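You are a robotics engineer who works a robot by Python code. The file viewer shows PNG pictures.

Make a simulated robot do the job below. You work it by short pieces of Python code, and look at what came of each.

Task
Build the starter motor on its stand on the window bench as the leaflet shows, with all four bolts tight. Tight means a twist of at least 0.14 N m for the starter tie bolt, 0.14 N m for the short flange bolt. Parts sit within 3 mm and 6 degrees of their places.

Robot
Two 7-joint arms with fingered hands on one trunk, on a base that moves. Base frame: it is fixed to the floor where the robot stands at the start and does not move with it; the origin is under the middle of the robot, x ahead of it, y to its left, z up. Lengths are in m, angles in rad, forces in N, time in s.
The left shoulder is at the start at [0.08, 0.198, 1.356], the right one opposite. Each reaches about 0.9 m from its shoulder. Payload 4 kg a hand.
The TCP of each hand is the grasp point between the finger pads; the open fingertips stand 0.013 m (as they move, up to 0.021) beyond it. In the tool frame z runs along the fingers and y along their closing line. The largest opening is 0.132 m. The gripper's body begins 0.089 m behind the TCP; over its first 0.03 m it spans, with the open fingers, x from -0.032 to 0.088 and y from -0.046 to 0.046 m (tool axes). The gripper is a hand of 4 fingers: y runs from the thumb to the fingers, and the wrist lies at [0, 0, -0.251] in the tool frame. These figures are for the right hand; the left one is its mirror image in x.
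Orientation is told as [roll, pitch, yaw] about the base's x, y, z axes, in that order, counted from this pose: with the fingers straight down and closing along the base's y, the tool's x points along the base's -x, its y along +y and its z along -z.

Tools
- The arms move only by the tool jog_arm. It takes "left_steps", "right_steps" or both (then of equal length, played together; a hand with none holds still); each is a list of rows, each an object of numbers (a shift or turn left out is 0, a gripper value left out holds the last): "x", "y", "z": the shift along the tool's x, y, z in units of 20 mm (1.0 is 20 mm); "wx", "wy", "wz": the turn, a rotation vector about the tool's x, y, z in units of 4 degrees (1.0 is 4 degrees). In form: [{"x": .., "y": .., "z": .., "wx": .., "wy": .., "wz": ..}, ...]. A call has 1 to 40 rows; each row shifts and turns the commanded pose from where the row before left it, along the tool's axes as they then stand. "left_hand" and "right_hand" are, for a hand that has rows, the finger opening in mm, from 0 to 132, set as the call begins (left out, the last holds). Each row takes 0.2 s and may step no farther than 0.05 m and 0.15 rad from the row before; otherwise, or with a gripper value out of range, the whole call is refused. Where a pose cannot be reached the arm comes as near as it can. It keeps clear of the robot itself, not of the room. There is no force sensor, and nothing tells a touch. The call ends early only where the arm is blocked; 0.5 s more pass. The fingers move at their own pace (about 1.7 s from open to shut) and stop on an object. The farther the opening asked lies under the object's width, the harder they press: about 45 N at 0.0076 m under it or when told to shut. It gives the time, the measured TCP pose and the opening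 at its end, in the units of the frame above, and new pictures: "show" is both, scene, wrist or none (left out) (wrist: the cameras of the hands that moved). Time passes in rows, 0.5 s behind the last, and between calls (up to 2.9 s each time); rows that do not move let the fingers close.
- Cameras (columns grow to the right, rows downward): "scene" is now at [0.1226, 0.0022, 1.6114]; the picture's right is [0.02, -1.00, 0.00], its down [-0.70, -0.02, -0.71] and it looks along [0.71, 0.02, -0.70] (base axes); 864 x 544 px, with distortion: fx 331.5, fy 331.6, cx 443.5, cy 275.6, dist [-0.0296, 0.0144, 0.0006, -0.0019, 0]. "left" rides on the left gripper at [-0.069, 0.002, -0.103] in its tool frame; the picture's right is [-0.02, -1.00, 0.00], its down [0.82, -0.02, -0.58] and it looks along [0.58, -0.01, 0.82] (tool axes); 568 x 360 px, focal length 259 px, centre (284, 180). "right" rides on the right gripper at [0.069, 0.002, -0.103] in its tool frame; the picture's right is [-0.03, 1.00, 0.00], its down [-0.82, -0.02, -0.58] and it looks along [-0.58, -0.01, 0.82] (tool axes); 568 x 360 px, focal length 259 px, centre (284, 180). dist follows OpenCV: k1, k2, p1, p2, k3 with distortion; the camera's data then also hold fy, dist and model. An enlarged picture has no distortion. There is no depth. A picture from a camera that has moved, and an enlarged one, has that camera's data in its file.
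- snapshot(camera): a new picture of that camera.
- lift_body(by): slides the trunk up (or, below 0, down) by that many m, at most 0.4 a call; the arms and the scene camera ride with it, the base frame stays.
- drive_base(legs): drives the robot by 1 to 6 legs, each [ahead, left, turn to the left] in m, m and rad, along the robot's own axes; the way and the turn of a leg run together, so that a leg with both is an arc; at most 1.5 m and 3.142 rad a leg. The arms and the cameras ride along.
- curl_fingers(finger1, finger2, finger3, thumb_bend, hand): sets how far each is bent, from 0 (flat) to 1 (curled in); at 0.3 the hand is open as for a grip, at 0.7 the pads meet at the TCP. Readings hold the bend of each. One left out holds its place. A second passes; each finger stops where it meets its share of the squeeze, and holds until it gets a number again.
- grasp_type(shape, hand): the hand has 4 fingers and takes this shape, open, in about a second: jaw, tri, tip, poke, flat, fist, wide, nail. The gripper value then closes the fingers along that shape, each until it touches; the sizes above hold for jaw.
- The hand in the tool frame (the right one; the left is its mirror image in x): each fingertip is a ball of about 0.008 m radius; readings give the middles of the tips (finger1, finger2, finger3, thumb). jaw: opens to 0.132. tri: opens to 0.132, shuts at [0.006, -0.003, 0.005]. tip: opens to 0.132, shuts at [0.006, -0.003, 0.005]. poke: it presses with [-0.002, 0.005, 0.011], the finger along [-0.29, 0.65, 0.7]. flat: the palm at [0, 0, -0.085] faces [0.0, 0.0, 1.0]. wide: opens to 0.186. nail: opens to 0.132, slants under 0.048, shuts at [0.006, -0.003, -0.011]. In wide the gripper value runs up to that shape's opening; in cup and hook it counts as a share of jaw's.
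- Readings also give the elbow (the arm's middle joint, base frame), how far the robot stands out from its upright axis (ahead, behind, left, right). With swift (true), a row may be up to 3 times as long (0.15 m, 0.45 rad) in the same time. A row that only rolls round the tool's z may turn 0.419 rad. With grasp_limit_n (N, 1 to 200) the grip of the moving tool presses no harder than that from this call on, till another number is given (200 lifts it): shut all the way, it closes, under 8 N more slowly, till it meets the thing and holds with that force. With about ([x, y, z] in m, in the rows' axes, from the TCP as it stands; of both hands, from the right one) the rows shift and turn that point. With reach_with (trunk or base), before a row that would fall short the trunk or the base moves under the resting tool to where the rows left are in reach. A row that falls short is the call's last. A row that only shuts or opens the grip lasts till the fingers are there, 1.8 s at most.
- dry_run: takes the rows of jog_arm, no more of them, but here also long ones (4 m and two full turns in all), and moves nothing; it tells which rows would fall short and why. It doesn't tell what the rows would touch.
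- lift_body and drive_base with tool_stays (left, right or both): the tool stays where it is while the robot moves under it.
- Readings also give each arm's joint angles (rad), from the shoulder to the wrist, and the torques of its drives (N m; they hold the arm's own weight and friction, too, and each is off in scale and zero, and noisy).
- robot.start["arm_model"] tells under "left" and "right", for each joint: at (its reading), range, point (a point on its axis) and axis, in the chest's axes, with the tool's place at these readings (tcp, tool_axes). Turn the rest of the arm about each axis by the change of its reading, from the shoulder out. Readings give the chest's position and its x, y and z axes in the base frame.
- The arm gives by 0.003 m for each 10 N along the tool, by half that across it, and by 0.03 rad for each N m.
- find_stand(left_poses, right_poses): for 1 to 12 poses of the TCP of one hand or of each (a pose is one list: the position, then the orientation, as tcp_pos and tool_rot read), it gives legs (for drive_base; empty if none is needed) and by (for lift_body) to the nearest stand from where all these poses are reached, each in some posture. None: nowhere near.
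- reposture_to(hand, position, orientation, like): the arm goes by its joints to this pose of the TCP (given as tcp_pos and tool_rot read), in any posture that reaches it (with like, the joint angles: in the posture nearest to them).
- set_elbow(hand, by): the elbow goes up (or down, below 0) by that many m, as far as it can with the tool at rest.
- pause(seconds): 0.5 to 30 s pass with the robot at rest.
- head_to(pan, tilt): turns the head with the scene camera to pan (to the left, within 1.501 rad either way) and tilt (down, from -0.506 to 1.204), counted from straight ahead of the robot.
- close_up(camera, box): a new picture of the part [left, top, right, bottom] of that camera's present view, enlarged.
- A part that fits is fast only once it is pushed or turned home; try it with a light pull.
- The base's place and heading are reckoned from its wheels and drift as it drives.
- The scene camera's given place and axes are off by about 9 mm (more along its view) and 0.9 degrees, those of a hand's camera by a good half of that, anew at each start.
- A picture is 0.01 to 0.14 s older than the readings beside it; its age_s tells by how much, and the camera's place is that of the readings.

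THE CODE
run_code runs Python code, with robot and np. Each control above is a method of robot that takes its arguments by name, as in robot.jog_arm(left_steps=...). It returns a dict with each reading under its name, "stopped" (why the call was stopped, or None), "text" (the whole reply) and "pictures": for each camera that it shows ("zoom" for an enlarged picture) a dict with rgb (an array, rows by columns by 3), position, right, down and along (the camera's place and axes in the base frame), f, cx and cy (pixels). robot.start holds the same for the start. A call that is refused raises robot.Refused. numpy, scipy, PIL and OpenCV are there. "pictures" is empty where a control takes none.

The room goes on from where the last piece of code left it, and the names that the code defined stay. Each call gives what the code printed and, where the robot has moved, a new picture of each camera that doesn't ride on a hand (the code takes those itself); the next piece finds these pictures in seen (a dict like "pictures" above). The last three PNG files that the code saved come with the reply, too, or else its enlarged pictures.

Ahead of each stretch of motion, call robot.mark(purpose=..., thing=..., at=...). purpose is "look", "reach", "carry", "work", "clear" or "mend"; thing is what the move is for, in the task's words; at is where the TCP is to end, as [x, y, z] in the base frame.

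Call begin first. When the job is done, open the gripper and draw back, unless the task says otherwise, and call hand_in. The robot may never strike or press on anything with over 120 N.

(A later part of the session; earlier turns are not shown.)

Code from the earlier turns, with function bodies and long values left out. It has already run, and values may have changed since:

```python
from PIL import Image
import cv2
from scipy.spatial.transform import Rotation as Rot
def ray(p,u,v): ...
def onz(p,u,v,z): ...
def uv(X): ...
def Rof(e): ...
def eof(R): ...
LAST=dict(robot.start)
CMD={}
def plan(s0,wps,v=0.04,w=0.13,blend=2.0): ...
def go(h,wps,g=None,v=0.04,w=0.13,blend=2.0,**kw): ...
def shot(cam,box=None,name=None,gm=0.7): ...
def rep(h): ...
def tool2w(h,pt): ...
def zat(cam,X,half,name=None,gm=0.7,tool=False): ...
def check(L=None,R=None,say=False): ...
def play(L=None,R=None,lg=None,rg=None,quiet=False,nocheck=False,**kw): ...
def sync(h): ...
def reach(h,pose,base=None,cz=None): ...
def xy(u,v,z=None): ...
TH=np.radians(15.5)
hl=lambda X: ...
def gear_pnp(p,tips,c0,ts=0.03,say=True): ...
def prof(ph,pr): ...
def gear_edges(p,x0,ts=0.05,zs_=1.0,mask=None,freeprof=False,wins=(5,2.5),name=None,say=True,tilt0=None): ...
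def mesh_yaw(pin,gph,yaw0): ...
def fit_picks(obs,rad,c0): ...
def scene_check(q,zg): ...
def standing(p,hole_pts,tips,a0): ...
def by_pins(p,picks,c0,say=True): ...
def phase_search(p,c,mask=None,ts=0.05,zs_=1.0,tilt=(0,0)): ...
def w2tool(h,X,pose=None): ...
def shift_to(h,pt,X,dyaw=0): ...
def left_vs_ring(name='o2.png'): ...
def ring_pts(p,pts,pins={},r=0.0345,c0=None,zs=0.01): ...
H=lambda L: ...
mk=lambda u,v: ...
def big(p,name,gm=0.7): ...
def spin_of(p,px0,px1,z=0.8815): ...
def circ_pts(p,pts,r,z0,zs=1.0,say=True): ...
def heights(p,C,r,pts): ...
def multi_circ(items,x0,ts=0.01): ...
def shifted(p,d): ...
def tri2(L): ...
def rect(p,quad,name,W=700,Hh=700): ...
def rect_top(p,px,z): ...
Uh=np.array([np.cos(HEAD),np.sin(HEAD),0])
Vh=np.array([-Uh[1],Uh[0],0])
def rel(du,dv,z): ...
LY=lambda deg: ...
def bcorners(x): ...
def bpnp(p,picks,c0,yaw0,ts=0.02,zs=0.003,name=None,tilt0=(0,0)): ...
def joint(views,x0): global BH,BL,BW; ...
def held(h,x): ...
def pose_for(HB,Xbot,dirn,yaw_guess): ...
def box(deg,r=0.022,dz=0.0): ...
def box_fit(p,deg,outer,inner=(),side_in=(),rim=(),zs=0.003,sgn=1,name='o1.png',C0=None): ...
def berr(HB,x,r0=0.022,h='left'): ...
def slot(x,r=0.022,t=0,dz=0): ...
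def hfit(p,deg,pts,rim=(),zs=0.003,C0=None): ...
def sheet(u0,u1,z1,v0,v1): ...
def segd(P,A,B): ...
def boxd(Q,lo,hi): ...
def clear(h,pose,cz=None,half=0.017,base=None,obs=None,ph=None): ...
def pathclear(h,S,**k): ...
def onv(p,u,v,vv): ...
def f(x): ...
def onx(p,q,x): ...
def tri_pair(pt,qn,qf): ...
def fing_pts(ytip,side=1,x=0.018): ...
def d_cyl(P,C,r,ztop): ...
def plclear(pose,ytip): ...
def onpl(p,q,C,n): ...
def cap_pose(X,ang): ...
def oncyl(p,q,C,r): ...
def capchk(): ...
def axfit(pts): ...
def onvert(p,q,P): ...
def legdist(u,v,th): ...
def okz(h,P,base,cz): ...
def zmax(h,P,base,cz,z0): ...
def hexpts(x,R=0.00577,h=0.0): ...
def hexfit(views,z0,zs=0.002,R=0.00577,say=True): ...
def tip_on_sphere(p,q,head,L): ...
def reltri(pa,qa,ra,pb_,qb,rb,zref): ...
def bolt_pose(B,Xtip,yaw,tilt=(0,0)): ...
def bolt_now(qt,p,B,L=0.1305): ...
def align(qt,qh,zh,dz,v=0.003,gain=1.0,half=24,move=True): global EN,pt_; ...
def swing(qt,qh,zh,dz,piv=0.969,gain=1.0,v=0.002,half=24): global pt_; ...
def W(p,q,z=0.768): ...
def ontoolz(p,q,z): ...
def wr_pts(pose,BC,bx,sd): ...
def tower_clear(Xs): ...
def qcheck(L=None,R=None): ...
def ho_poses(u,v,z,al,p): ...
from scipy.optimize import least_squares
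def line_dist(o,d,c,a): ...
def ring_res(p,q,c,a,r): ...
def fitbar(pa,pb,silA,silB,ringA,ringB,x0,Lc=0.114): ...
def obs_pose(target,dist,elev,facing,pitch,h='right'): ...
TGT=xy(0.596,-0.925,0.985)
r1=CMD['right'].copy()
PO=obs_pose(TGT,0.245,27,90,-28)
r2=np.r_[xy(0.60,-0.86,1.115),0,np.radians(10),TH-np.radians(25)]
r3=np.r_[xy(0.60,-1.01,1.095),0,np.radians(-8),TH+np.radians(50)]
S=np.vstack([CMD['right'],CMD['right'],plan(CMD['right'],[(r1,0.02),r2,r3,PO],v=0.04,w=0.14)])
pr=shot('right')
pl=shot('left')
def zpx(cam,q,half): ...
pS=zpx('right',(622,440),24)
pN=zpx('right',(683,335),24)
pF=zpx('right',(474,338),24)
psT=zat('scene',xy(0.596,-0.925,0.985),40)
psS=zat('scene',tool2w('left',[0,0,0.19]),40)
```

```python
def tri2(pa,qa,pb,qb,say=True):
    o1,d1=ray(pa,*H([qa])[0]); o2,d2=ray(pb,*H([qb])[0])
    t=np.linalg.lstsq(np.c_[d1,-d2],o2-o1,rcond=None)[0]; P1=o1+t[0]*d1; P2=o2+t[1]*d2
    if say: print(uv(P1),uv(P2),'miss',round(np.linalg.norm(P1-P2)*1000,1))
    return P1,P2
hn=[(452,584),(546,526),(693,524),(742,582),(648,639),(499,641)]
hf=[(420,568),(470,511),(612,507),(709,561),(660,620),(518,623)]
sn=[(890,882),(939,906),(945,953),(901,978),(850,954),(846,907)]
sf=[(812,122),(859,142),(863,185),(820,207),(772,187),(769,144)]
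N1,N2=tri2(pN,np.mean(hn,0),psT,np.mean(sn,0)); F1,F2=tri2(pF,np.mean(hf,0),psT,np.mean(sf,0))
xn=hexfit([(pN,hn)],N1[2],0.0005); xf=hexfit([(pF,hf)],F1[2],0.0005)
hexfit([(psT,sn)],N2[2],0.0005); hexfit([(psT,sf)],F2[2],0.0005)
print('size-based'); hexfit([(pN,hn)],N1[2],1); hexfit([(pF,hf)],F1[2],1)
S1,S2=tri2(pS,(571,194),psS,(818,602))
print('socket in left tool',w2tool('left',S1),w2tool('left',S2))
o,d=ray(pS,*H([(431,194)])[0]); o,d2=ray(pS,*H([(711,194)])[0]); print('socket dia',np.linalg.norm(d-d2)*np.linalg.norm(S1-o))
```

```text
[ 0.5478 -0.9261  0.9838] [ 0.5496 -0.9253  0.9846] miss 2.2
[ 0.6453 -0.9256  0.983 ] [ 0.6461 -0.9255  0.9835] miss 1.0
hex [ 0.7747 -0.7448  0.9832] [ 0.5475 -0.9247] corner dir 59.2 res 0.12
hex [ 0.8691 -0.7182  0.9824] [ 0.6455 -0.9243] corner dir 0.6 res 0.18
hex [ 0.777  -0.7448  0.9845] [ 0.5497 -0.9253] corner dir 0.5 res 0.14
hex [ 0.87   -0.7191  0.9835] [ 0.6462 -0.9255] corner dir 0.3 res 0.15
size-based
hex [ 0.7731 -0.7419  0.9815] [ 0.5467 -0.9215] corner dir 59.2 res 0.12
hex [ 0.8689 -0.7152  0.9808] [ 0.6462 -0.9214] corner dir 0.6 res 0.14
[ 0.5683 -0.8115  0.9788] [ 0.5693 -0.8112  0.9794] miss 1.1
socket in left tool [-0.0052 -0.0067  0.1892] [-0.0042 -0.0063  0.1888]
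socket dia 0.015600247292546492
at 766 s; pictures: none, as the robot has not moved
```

```python
HN=xy(0.5485,-0.9255,0.984); HF=xy(0.6457,-0.9255,0.983)
SK=np.array([-0.004,-0.004,0.189])
from scipy.spatial.transform import Slerp
def lpose(sock,tilt,facing,tdir=90,SKv=None):
    """left pose with socket at 'sock'; wrist leans by tilt (deg) toward direction tdir (deg from U), hand rolled to facing"""
    SKv=SK if SKv is None else SKv
    R0=Rof([0,0,LY(facing)]); a=np.radians(tdir); hdir=np.cos(a)*Uh+np.sin(a)*Vh
    R=Rot.from_rotvec(np.cross([0,0,1.],hdir)*np.radians(tilt)).as_matrix()@R0
    e=eof(R); e[2]+=2*np.pi*np.round((LY(facing)-e[2])/(2*np.pi))
    return np.r_[np.asarray(sock)-R@SKv,e]
print(CMD['left'],lpose(tool2w('left',SK),60,2,92))
def lpath(keys,n):
    K=np.array(keys,float); T=K[:,0]; out=[]
    for k in range(1,n+1):
        ts=np.linspace(k-3,k,31)*T[-1]/(n-3)
        x=[np.interp(ts,T,K[:,j]).mean() for j in range(1,7)]
        out.append(lpose(xy(*x[:3]),x[3],x[5],x[4]))
    return np.array(out)
s0=uv(CMD['left'][:3]+Rof(CMD['left'][3:])@SK)
keys=[(0,*s0,60,92,2),(6,0.575,-0.835,0.975,35,92,25),(11,0.555,-0.875,1.015,17,100,65),(17,0.5485,-0.9255,1.008,0,100,120)]
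S=lpath(keys,26)
for s in S[::2]:
    sk=s[:3]+Rof(s[3:])@SK
    print(np.round(uv(s[:3]),3),np.round(uv(sk),3),round(tower_clear([sk])*1000),reach('left',s,cz=1.43))
print(check(L=S,say=True))
```

```text
[ 0.7202 -0.476   1.0796  1.0447 -0.0021 -2.8284] [ 0.7208 -0.4756  1.0793  1.0472 -0.     -2.8335]
[ 0.568 -0.652  1.081] [ 0.57  -0.813  0.981] 58 (19, np.float64(0.404), (-8, 18))
[ 0.569 -0.663  1.091] [ 0.571 -0.817  0.98 ] 54 (17, np.float64(0.4), (-2, 22))
[ 0.571 -0.681  1.104] [ 0.572 -0.822  0.979] 49 (12, np.float64(0.394), (5, 25))
[ 0.573 -0.701  1.117] [ 0.573 -0.828  0.977] 43 (6, np.float64(0.391), (11, 28))
[ 0.575 -0.722  1.129] [ 0.574 -0.834  0.976] 37 (0, np.float64(0.391), (16, 29))
[ 0.57  -0.746  1.145] [ 0.571 -0.843  0.983] 29 (-7, np.float64(0.387), (21, 31))
[ 0.562 -0.773  1.165] [ 0.565 -0.855  0.995] 20 (-14, np.float64(0.384), (26, 32))
[ 0.555 -0.8    1.183] [ 0.559 -0.867  1.007] 12 (-21, np.float64(0.391), (30, 32))
[ 0.551 -0.826  1.195] [ 0.555 -0.879  1.014] 10 (-27, np.float64(0.409), (30, 30))
[ 0.551 -0.851  1.197] [ 0.553 -0.891  1.013] 8 (-32, np.float64(0.433), (28, 28))
[ 0.551 -0.876  1.198] [ 0.551 -0.904  1.011] 6 (-37, np.float64(0.459), (23, 25))
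[ 0.55  -0.901  1.198] [ 0.55  -0.916  1.009] 4 (-40, np.float64(0.489), (17, 22))
[ 0.55  -0.918  1.197] [ 0.549 -0.924  1.008] 3 (-43, np.float64(0.509), (16, 20))
left hand would fall short: row 16, 17 (row 16: joint 3, 6 at its end (1 is at the shoulder); short by 0.008 m and 0.052 rad; another posture of the arm reaches the last pose; with reach_with the robot looks for a place from which the rows are in reach)
left fingertips at the last pose, as now bent (base frame): [[0.796, -0.741, 1.194], [0.77, -0.716, 1.193], [0.754, -0.732, 1.193], [0.78, -0.757, 1.195]]
False
at 766 s; pictures: scene
```

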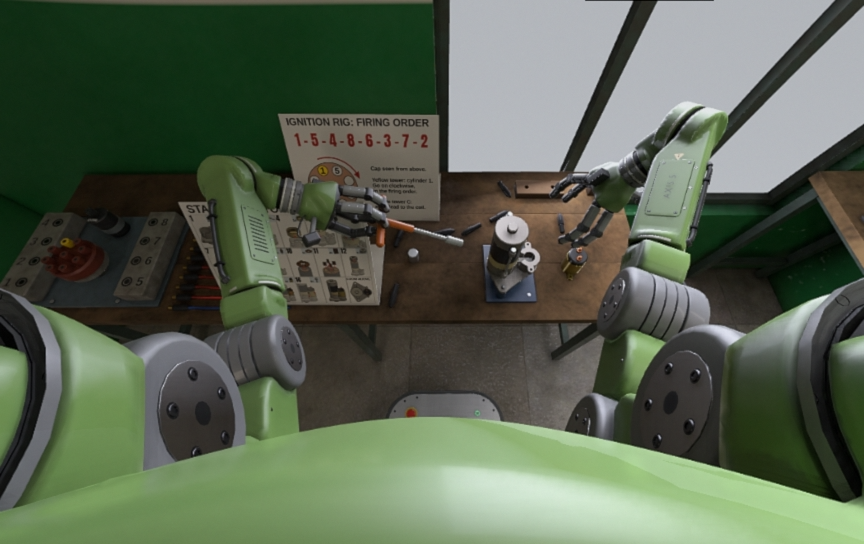

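```python
keys=[(0,*s0,60,92,2),(6,0.570,-0.835,0.975,38,80,25),(12,0.552,-0.875,1.0,21,70,65),(18,0.5485,-0.9255,1.006,0,70,120)]
S=lpath(keys,26)
def real_clear(X):
    q=uv(X); out=[]
    for (cu,cv,r,zt) in ((0.597,-0.9255,0.040,0.990),(0.597,-0.9255,0.013,1.004),(0.5485,-0.9255,0.008,0.984),(0.6457,-0.9255,0.008,0.984)):
        dr=np.hypot(q[0]-cu,q[1]-cv)-r-0.008; dz=q[2]-zt
        out.append(np.hypot(max(dr,0),max(dz,0)))
    return round(min(out)*1000)
for s in S[::2]:
    sk=s[:3]+Rof(s[3:])@SK
    print(np.round(uv(s[:3]),3),np.round(uv(sk),3),real_clear(sk),reach('left',s,cz=1.405))
print(check(L=S,say=True))
print(np.abs(np.diff(S[:,5])).max())
```

```text
[ 0.568 -0.652  1.08 ] [ 0.57  -0.813  0.981] 68 (19, np.float64(0.406), (-3, 19))
[ 0.575 -0.663  1.089] [ 0.57  -0.817  0.98 ] 64 (16, np.float64(0.413), (1, 19))
[ 0.583 -0.68   1.102] [ 0.57  -0.823  0.978] 58 (11, np.float64(0.424), (5, 19))
[ 0.59  -0.7    1.114] [ 0.57  -0.829  0.977] 53 (6, np.float64(0.434), (9, 20))
[ 0.594 -0.72   1.125] [ 0.569 -0.835  0.976] 46 (1, np.float64(0.442), (12, 20))
[ 0.594 -0.742  1.138] [ 0.566 -0.845  0.981] 39 (-4, np.float64(0.447), (15, 21))
[ 0.59  -0.765  1.151] [ 0.561 -0.855  0.987] 31 (-10, np.float64(0.451), (18, 21))
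[ 0.586 -0.788  1.164] [ 0.556 -0.865  0.994] 25 (-15, np.float64(0.456), (20, 22))
[ 0.58  -0.813  1.175] [ 0.553 -0.877  0.999] 20 (-20, np.float64(0.461), (22, 22))
[ 0.572 -0.84   1.183] [ 0.551 -0.889  1.002] 16 (-26, np.float64(0.467), (22, 23))
[ 0.564 -0.869  1.189] [ 0.55  -0.902  1.003] 14 (-33, np.float64(0.478), (21, 22))
[ 0.556 -0.898  1.193] [ 0.549 -0.916  1.005] 15 (-39, np.float64(0.496), (19, 21))
[ 0.551 -0.917  1.195] [ 0.549 -0.924  1.006] 16 (-43, np.float64(0.51), (19, 20))
every row is in reach
left fingertips at the last pose, as now bent (base frame): [[0.796, -0.741, 1.191], [0.77, -0.716, 1.191], [0.754, -0.731, 1.191], [0.78, -0.757, 1.192]]
True
0.12783560101037827
at 766 s; pictures: scene
```

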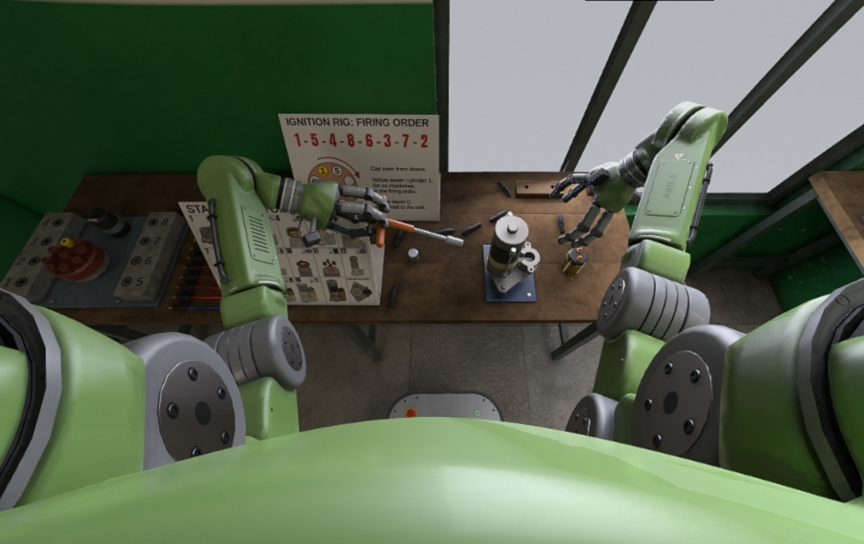

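```python
keys=[(0,*s0,60,92,2),(6,0.566,-0.835,0.975,38,79,25),(12,0.545,-0.875,1.0,21.5,67,65),(18,0.5485,-0.9255,1.006,0,67,120)]
S=lpath(keys,27)
robot.mark(purpose='carry',thing='socket wrench to near tie bolt',at=[float(x) for x in S[-1][:3]])
play(L=S); sync('right'); rep('right')
pr=shot('right'); big(pr,'r.png')
pN=zat('right',HN+[0,0,0.012],32); big(pN,'a.png')
psT=zat('scene',HN+[0,0,0.012],24); big(psT,'b.png')
print(LAST['left_fingertips'])
```

```text
left t 771.6 pos [ 0.7749 -0.7392  1.1941] rot [ 0.003  -0.0054 -0.7853] err mm [-1.   0.4 -0.9] mrad [  3.  -5. -11.] grip 0.0
   q [-0.756, 0.436, 1.546, 0.019, 1.103, -2.648, 2.377] tq [0.43, 15.41, 13.42, 6.45, 0.16, 0.04, 0.05] elbow [0.5127, -0.5947, 1.3525] chest z 1.4038
right t 771.6 pos [ 0.8536 -0.8386  1.035 ] rot [-0.0028 -0.4936  1.8408] err mm [0. 0. 0.] mrad [0. 0. 0.] grip 0.0995
   q [0.421, -0.129, 1.452, 0.452, 2.615, 2.532, -1.292] tq [-0.34, 11.02, 12.79, 5.25, 0.49, 0.47, 0.02] elbow [0.5797, -0.9038, 1.2311] chest z 1.4038
[[-0.0186, 0.0053, 0.0042], [0.0182, 0.0071, 0.0048], [0.0178, -0.0054, 0.0054], [-0.0185, -0.0086, 0.0052]]
at 772 s; pictures: scene, r.png, a.png, b.png
```

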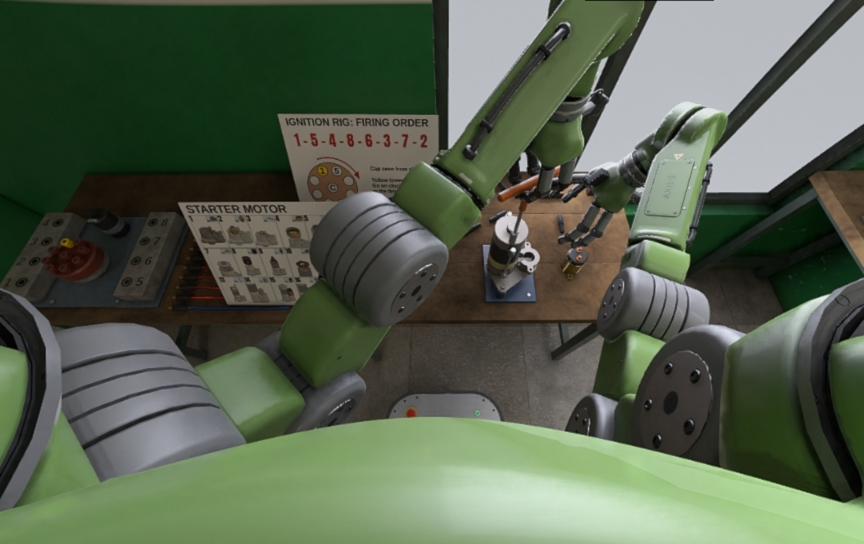

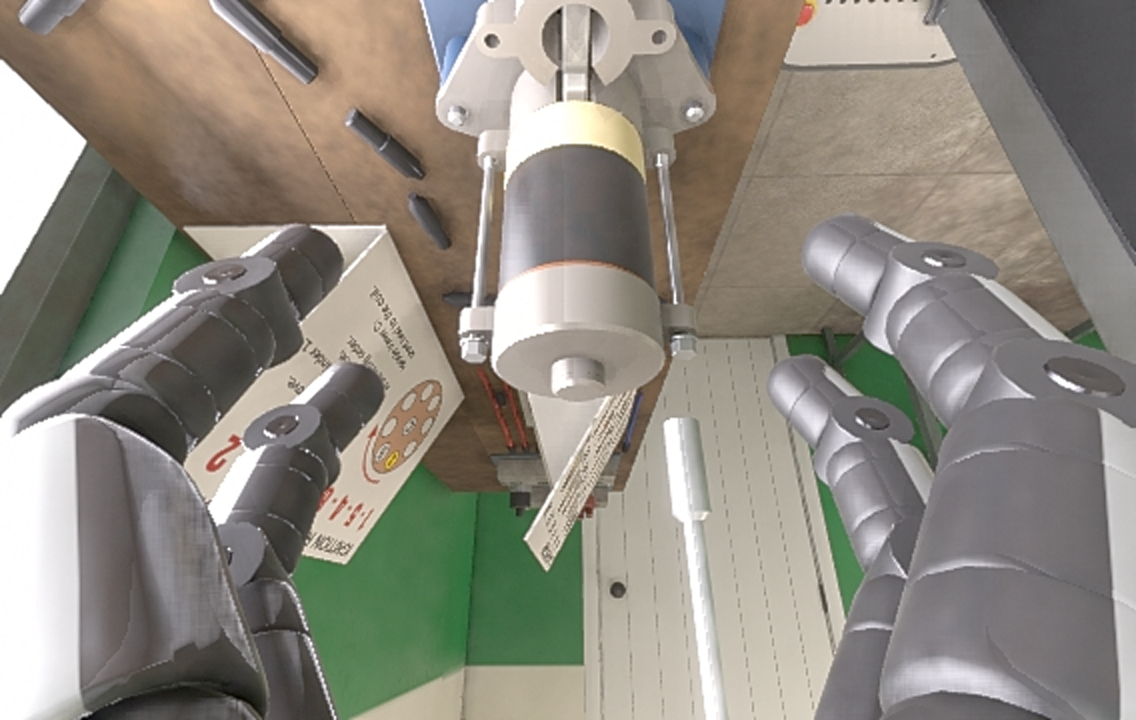

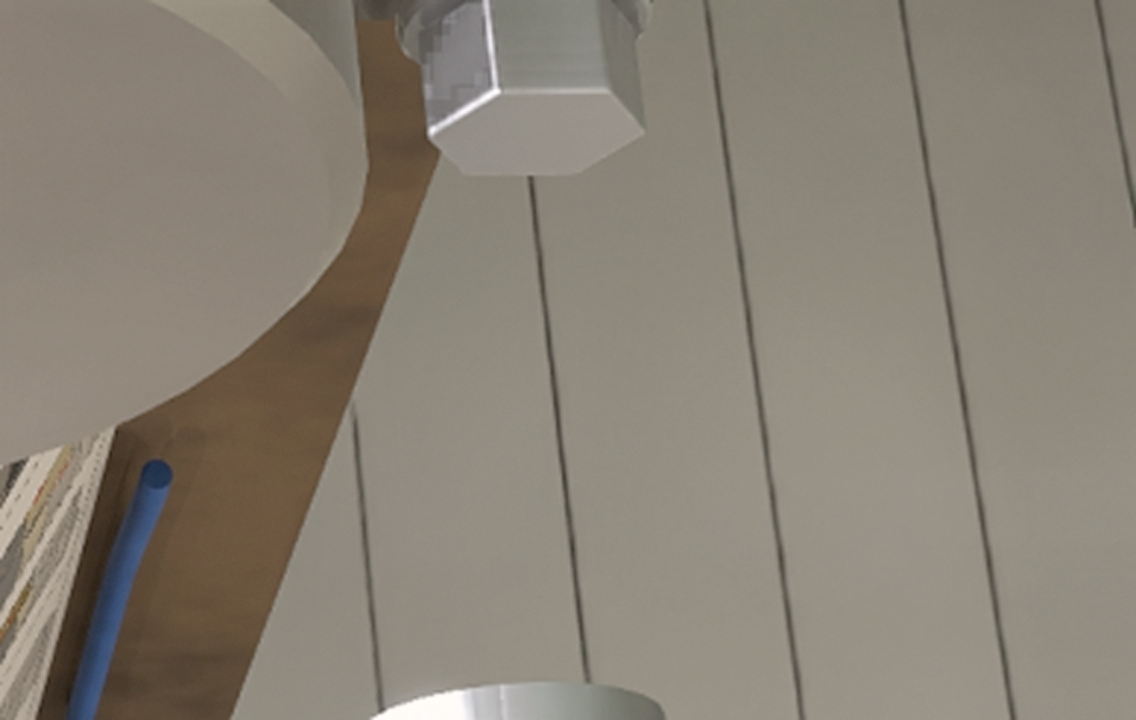

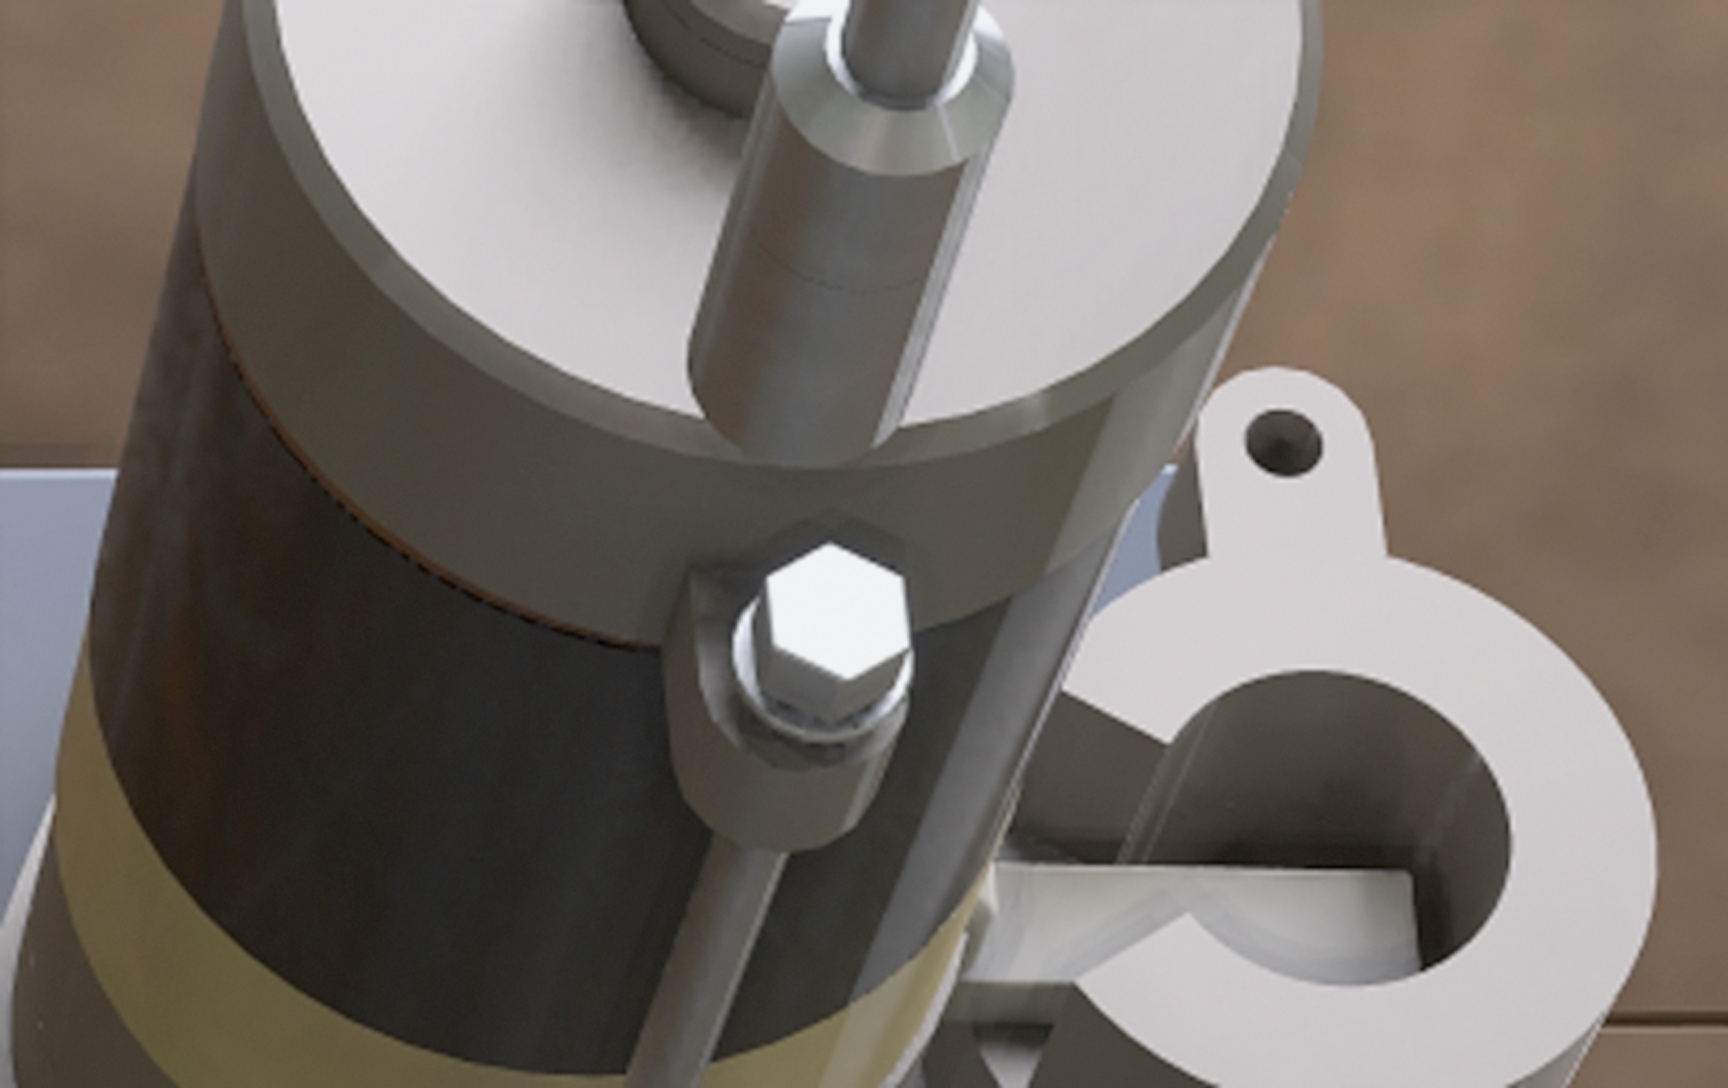

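```python
pl=shot('left'); big(pl,'l.png')
pg=zat('scene',tool2w('left',[0,0,0]),60); big(pg,'b.png')
print(LAST['left_bend'],LAST['left_fingertips'])
```

```text
[0.71, 0.71, 0.71, 0.69] [[-0.0186, 0.0053, 0.0042], [0.0182, 0.0071, 0.0048], [0.0178, -0.0054, 0.0054], [-0.0185, -0.0086, 0.0052]]
at 772 s; pictures: l.png, b.png
```

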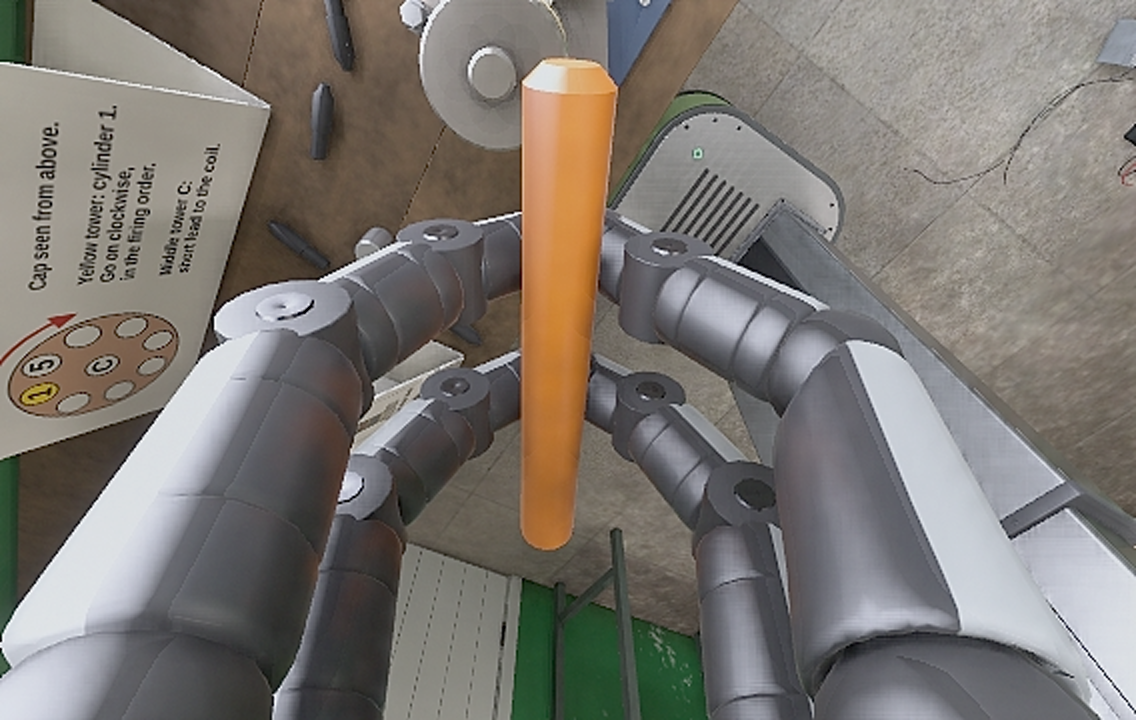

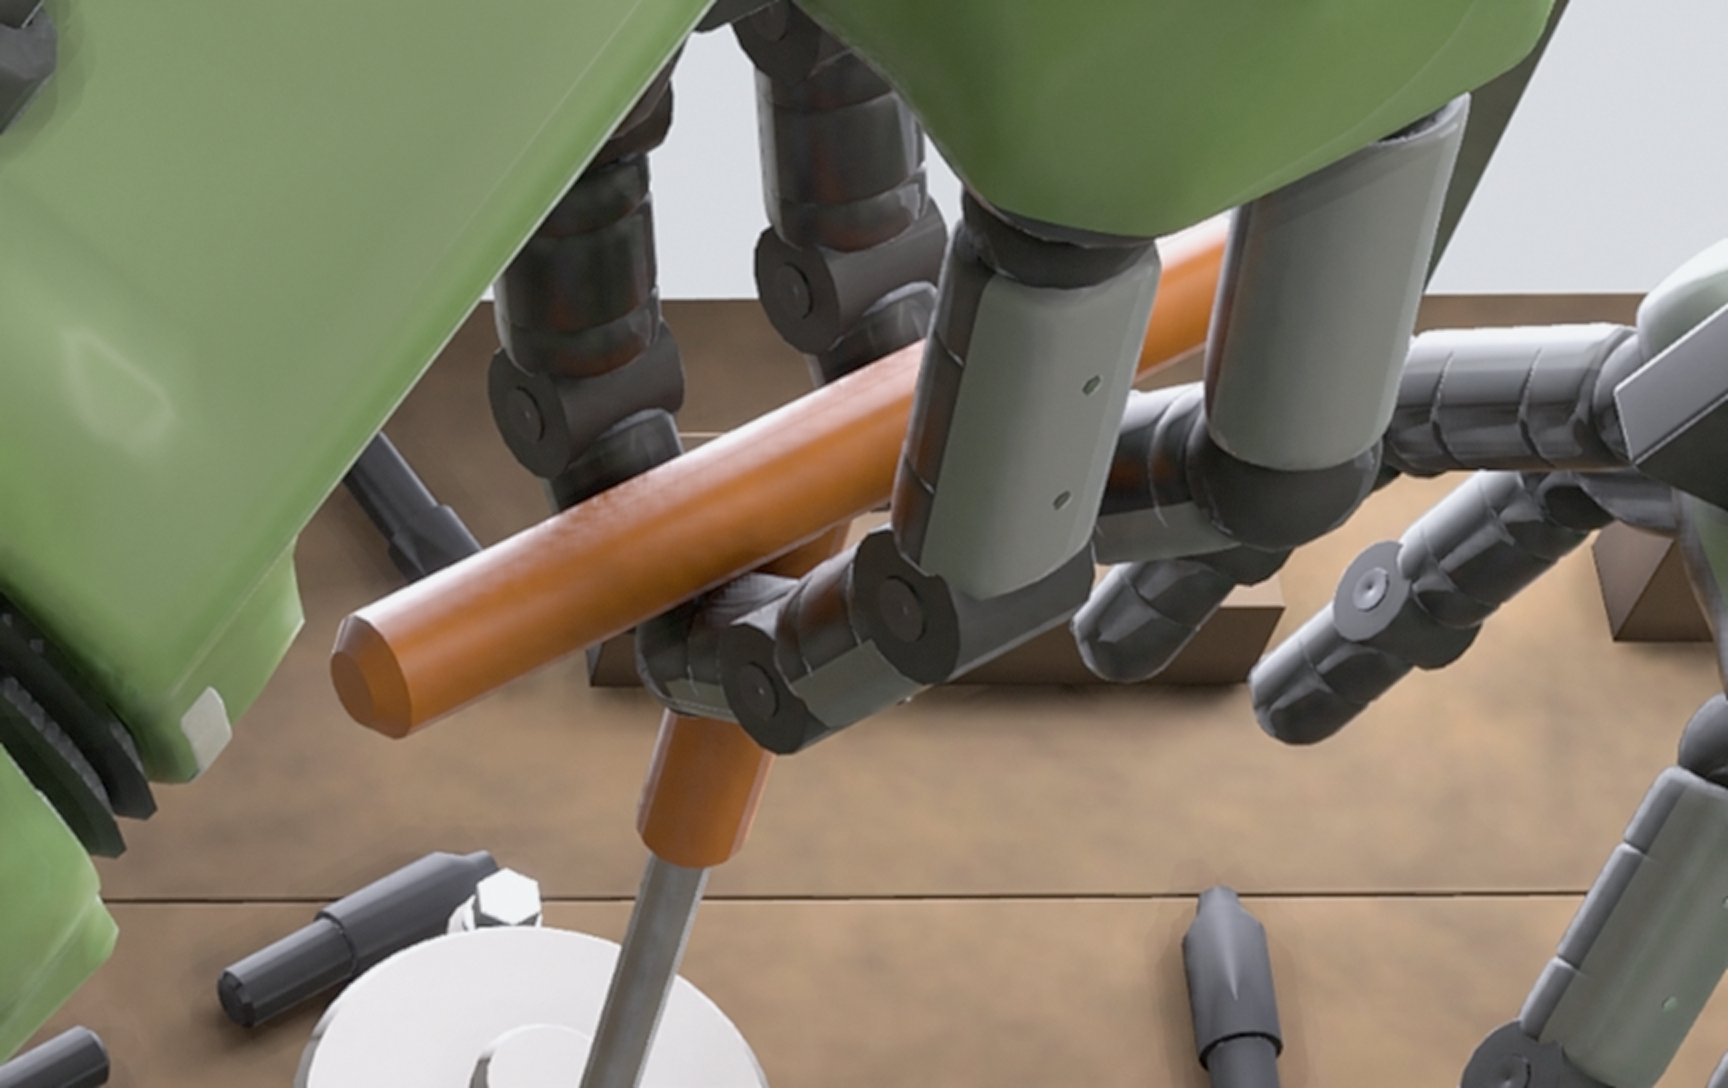

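```python
pa2=zat('left',np.array([-0.055,0,-0.008]),50,tool=True); pb2=zat('left',np.array([0.055,0,-0.008]),50,tool=True)
Image.fromarray(np.vstack([cv2.resize(p['rgb'],None,fx=2,fy=2,interpolation=cv2.INTER_CUBIC) for p in (pa2,pb2)])).save('c.png')
pN=zat('right',HN+[0,0,0.04],90); big(pN,'a.png',1.3)
psT=zat('scene',HN+[0,0,0.07],50); big(psT,'b.png')
```

```text
at 772 s; pictures: c.png, a.png, b.png
```

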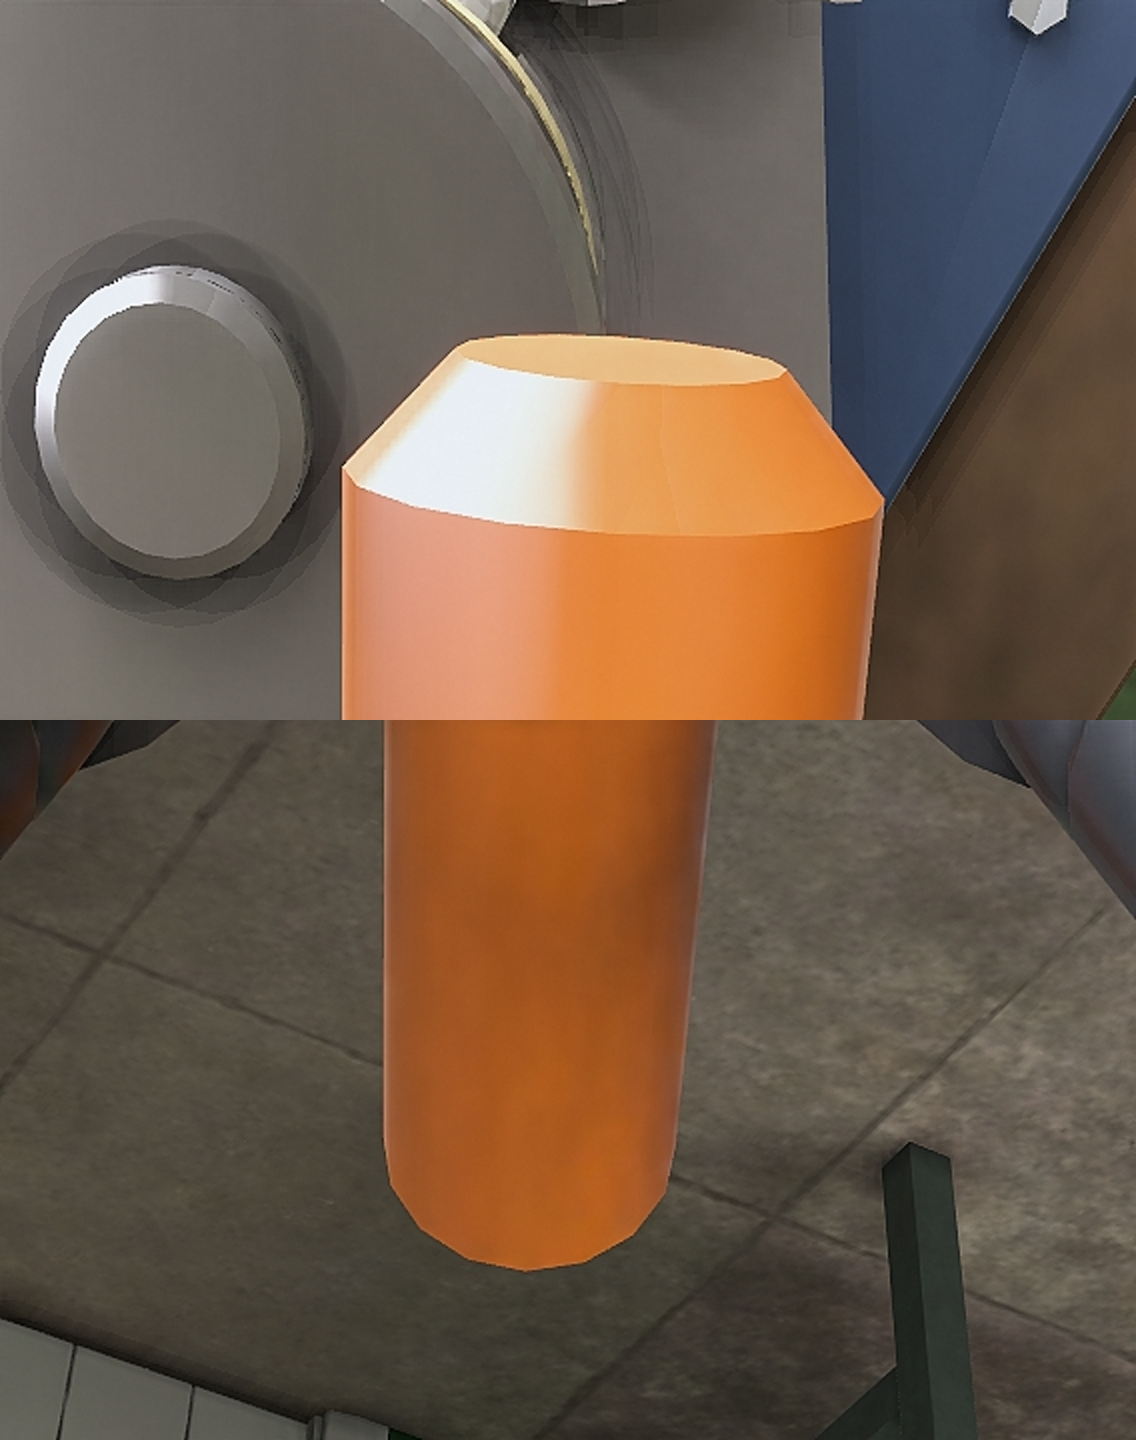

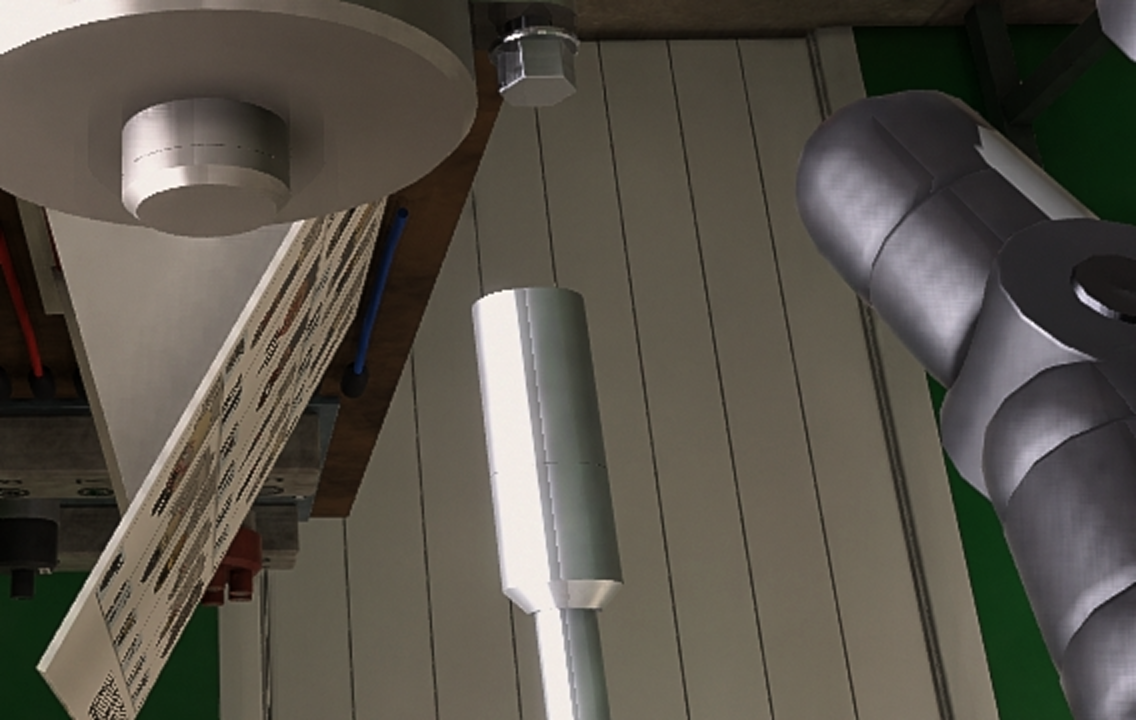

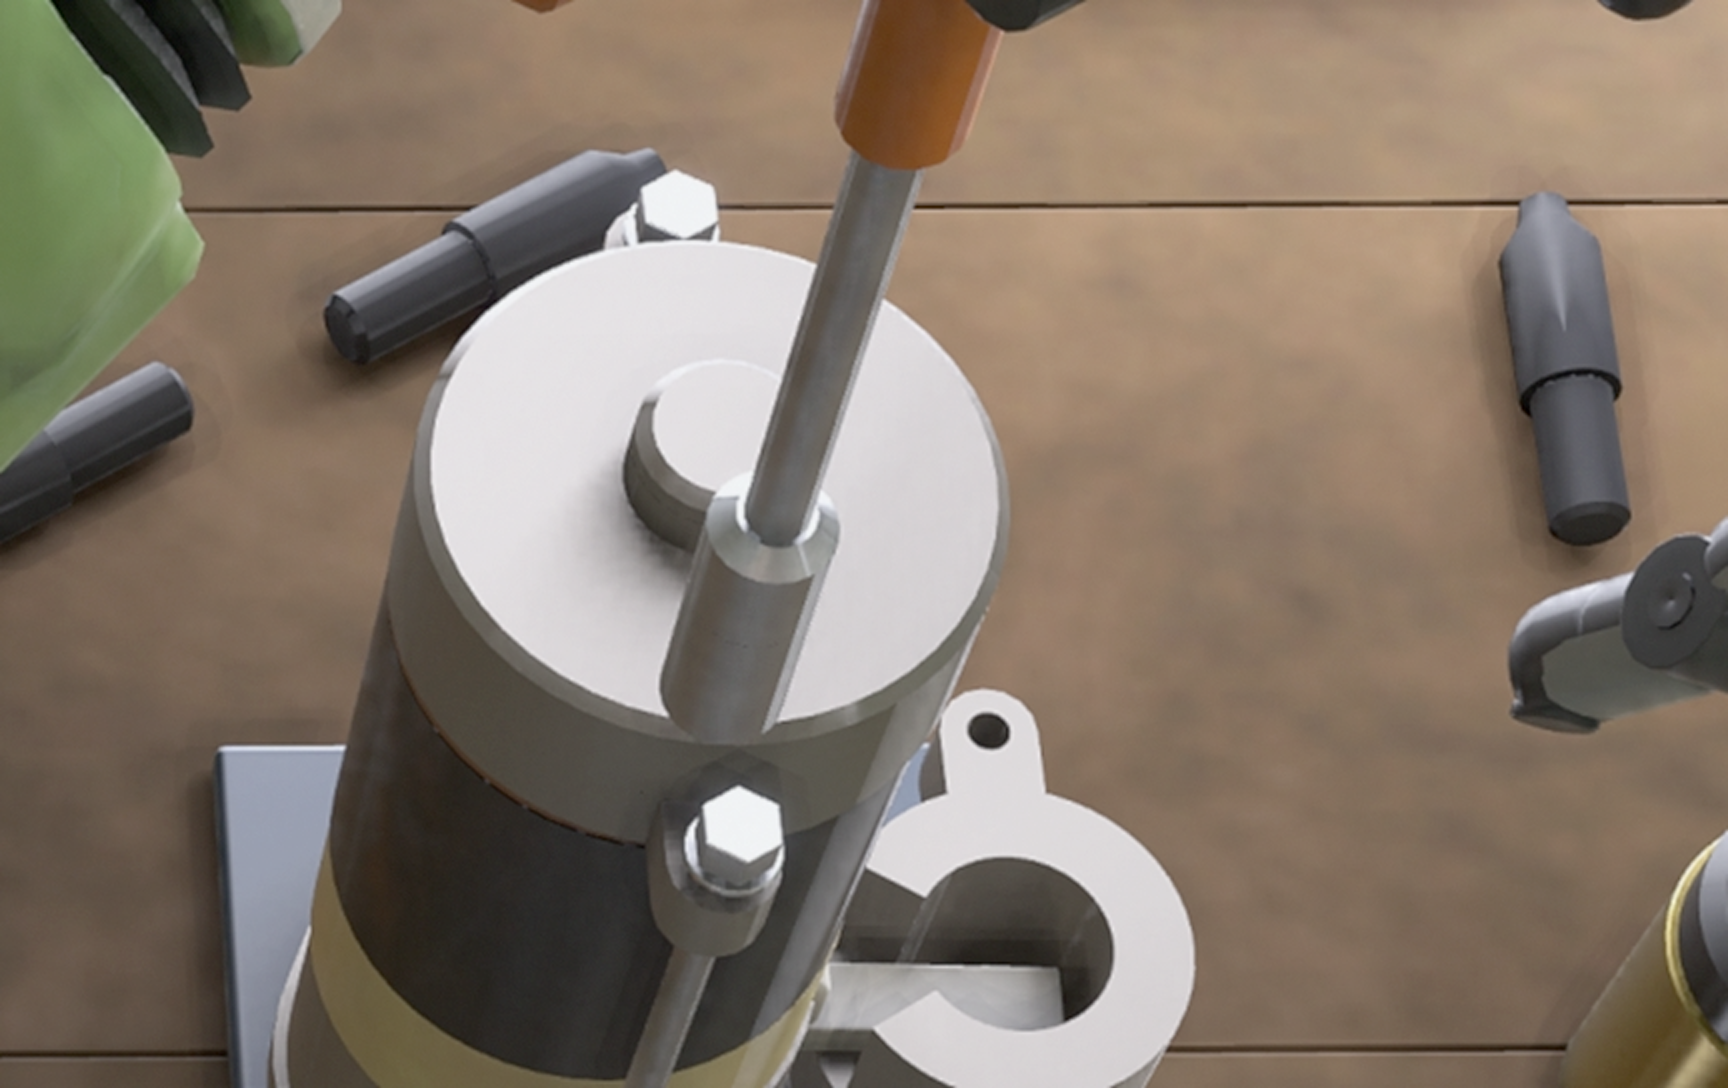

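```python
def refshift(p,q,X):
    A=onz(p,*H([q])[0],X[2]); o,d=ray(p,*H([q])[0]); w=X-o; sh=w-(w@d)*d
    p2=dict(p); p2['position']=np.asarray(p['position'])+sh; return p2,sh
def ring_res2(p,q,c,a,r):
    e1=np.cross(a,[0,1,0.]); e1/=np.linalg.norm(e1); e2=np.cross(a,e1)
    o,d=ray(p,*H([q])[0]); t=((c-o)@a)/(d@a); P=o+t*d
    return (np.linalg.norm(P-c)-r)*abs(d@a)
RS=0.0078
def fitsock(views,M0,ax=None,say=True):
    """views: (pic, socket sil picks, shaft sil picks, mouth ring picks)"""
    def f(x):
        M=M0+x[:3]*1e-3; a=np.array([x[3]*1e-2,x[4]*1e-2,1]); a/=np.linalg.norm(a); out=[]
        for p,sil,sh,ring in views:
            for grp,r in ((sil,RS+x[5]*1e-3),(sh,0.004)):
                for i,q in enumerate(grp):
                    o,d=ray(p,*H([q])[0]); out.append((line_dist(o,d,M,a)*SG[p['cam']]*(1 if i%2==0 else -1)-r)*1e3)
            for q in ring: out.append(ring_res2(p,q,M,a,RS+x[5]*1e-3)*1e3)
        out.append(x[5]*0.3)
        if ax is not None: out+=[(x[3]-ax[0]*100)*0.3,(x[4]-ax[1]*100)*0.3]
        return np.array(out)
    s=least_squares(f,np.zeros(6)); x=s.x; M=M0+x[:3]*1e-3; a=np.array([x[3]*1e-2,x[4]*1e-2,1]); a/=np.linalg.norm(a)
    if say: print('res',np.round(s.fun,2),'r',round(RS*1000+x[5],2))
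    return M,a
SG={'right':1,'scene':-1}
pr_,sh=refshift(pN,(538,90),HN); ps_,sh2=refshift(psT,(743,824),HN); print(sh,sh2)
o,d=ray(pr_,*H([(473,308)])[0]); print(line_dist(o,d,HN,np.array([0,0,1.])))
o,d=ray(ps_,*H([(663,682)])[0]); print(line_dist(o,d,HN+[0,0.01,0],np.array([0,0,1.])))
```

```text
[-0.0002  0.0004  0.001 ] [-0.001  -0.0003 -0.0005]
0.0122861066058858
-0.005771317848020963
at 772 s; pictures: none, as the robot has not moved
```

```python
SG={'right':1,'scene':-1}
M,a=fitsock([(pr_,[(473,312),(583,303),(501,580),(622,576)],[(543,715),(608,715)],[(528,288)]),(ps_,[(665,675),(781,708),(706,525),(836,545)],[(849,160),(921,172)],[(720,745)])],HN+[0,0,0.03])
print('mouth rel head uvz mm',np.round(uv(M-HN)*1000,1),'axis',uv(a))
print('mouth in tool',w2tool('left',M),'bar centre in tool',w2tool('left',M+a*0.19))
print(fitbar(pa2,pb2,[(342,490),(882,520),(343,715),(864,715)],[(384,5),(717,5),(384,400),(679,400)],[(500,523),(690,535),(800,531)],[(465,542),(526,551),(585,542),(633,514)],np.array([0.002,-0.001,-0.005,0,0,0.008]),0.114))
```

```text
res [ 0.27 -0.24  0.09  0.27  0.16  0.01 -0.24 -0.37 -0.19 -0.1  -0.07 -0.21 -0.2   0.47 -0.03] r 7.7
mouth rel head uvz mm [ 3.1  7.9 30. ] axis [-0.0126  0.0373  0.9992]
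mouth in tool [0.0013 0.0025 0.1801] bar centre in tool [ 0.0076  0.0044 -0.0098]
(array([ 0.0066,  0.0004, -0.0062,  0.0296,  0.0156,  0.0075]), array([ 0.06,  0.03,  0.01,  0.08, -0.02, -0.06, -0.1 ,  0.01,  0.04,  0.01,  0.03,  0.12,  0.05,  0.04,  0.06,  0.16]))
at 772 s; pictures: none, as the robot has not moved
```

```python
SKe=w2tool('left',M)
P=shift_to('left',SKe,HN+[0,0,0.005]); P[5]+=np.radians(2)
mid=P.copy(); mid[2]+=0.010
robot.mark(purpose='work',thing='socket onto near tie bolt',at=[float(x) for x in P[:3]])
go('left',[(mid,0.007),(P,0.005)]); sync('right')
def two(X,hr=26,hs=14,name='a.png',gr=1.0,gs=0.8):
    a=zat('right',X,hr); b=zat('scene',X,hs)
    A=cv2.resize((255*(a['rgb']/255.)**gr).astype(np.uint8),None,fx=2,fy=2,interpolation=cv2.INTER_CUBIC)
    B=(255*(b['rgb']/255.)**gs).astype(np.uint8)
    im=np.zeros((720,1136+544,3),np.uint8); im[:,:1136]=A; im[:544,1136:]=B[:,160:704]
    Image.fromarray(im).save(name); return a,b
def SQ(q): return ((q[0]-1136+160+0.5)*2-0.5,(q[1]+0.5)*2-0.5)
pN,psT=two(HN+[0,0,0.006])
print(np.round(uv(tool2w('left',SKe)-HN)*1000,1))
```

```text
left t 774.2 pos [ 0.7739 -0.7455  1.1703] rot [ 0.0026 -0.0019 -0.7494] err mm [-1.1  2.5  0.3] mrad [  3.  -2. -10.] grip 0.0
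   q [-0.768, 0.386, 1.51, 0.077, 1.052, -2.587, 2.374] tq [0.26, 15.65, 13.67, 6.74, 0.09, 0.14, 0.02] elbow [0.5092, -0.6029, 1.3378] chest z 1.4038
[-0.   2.6  6.2]
at 774 s; pictures: scene, a.png
```

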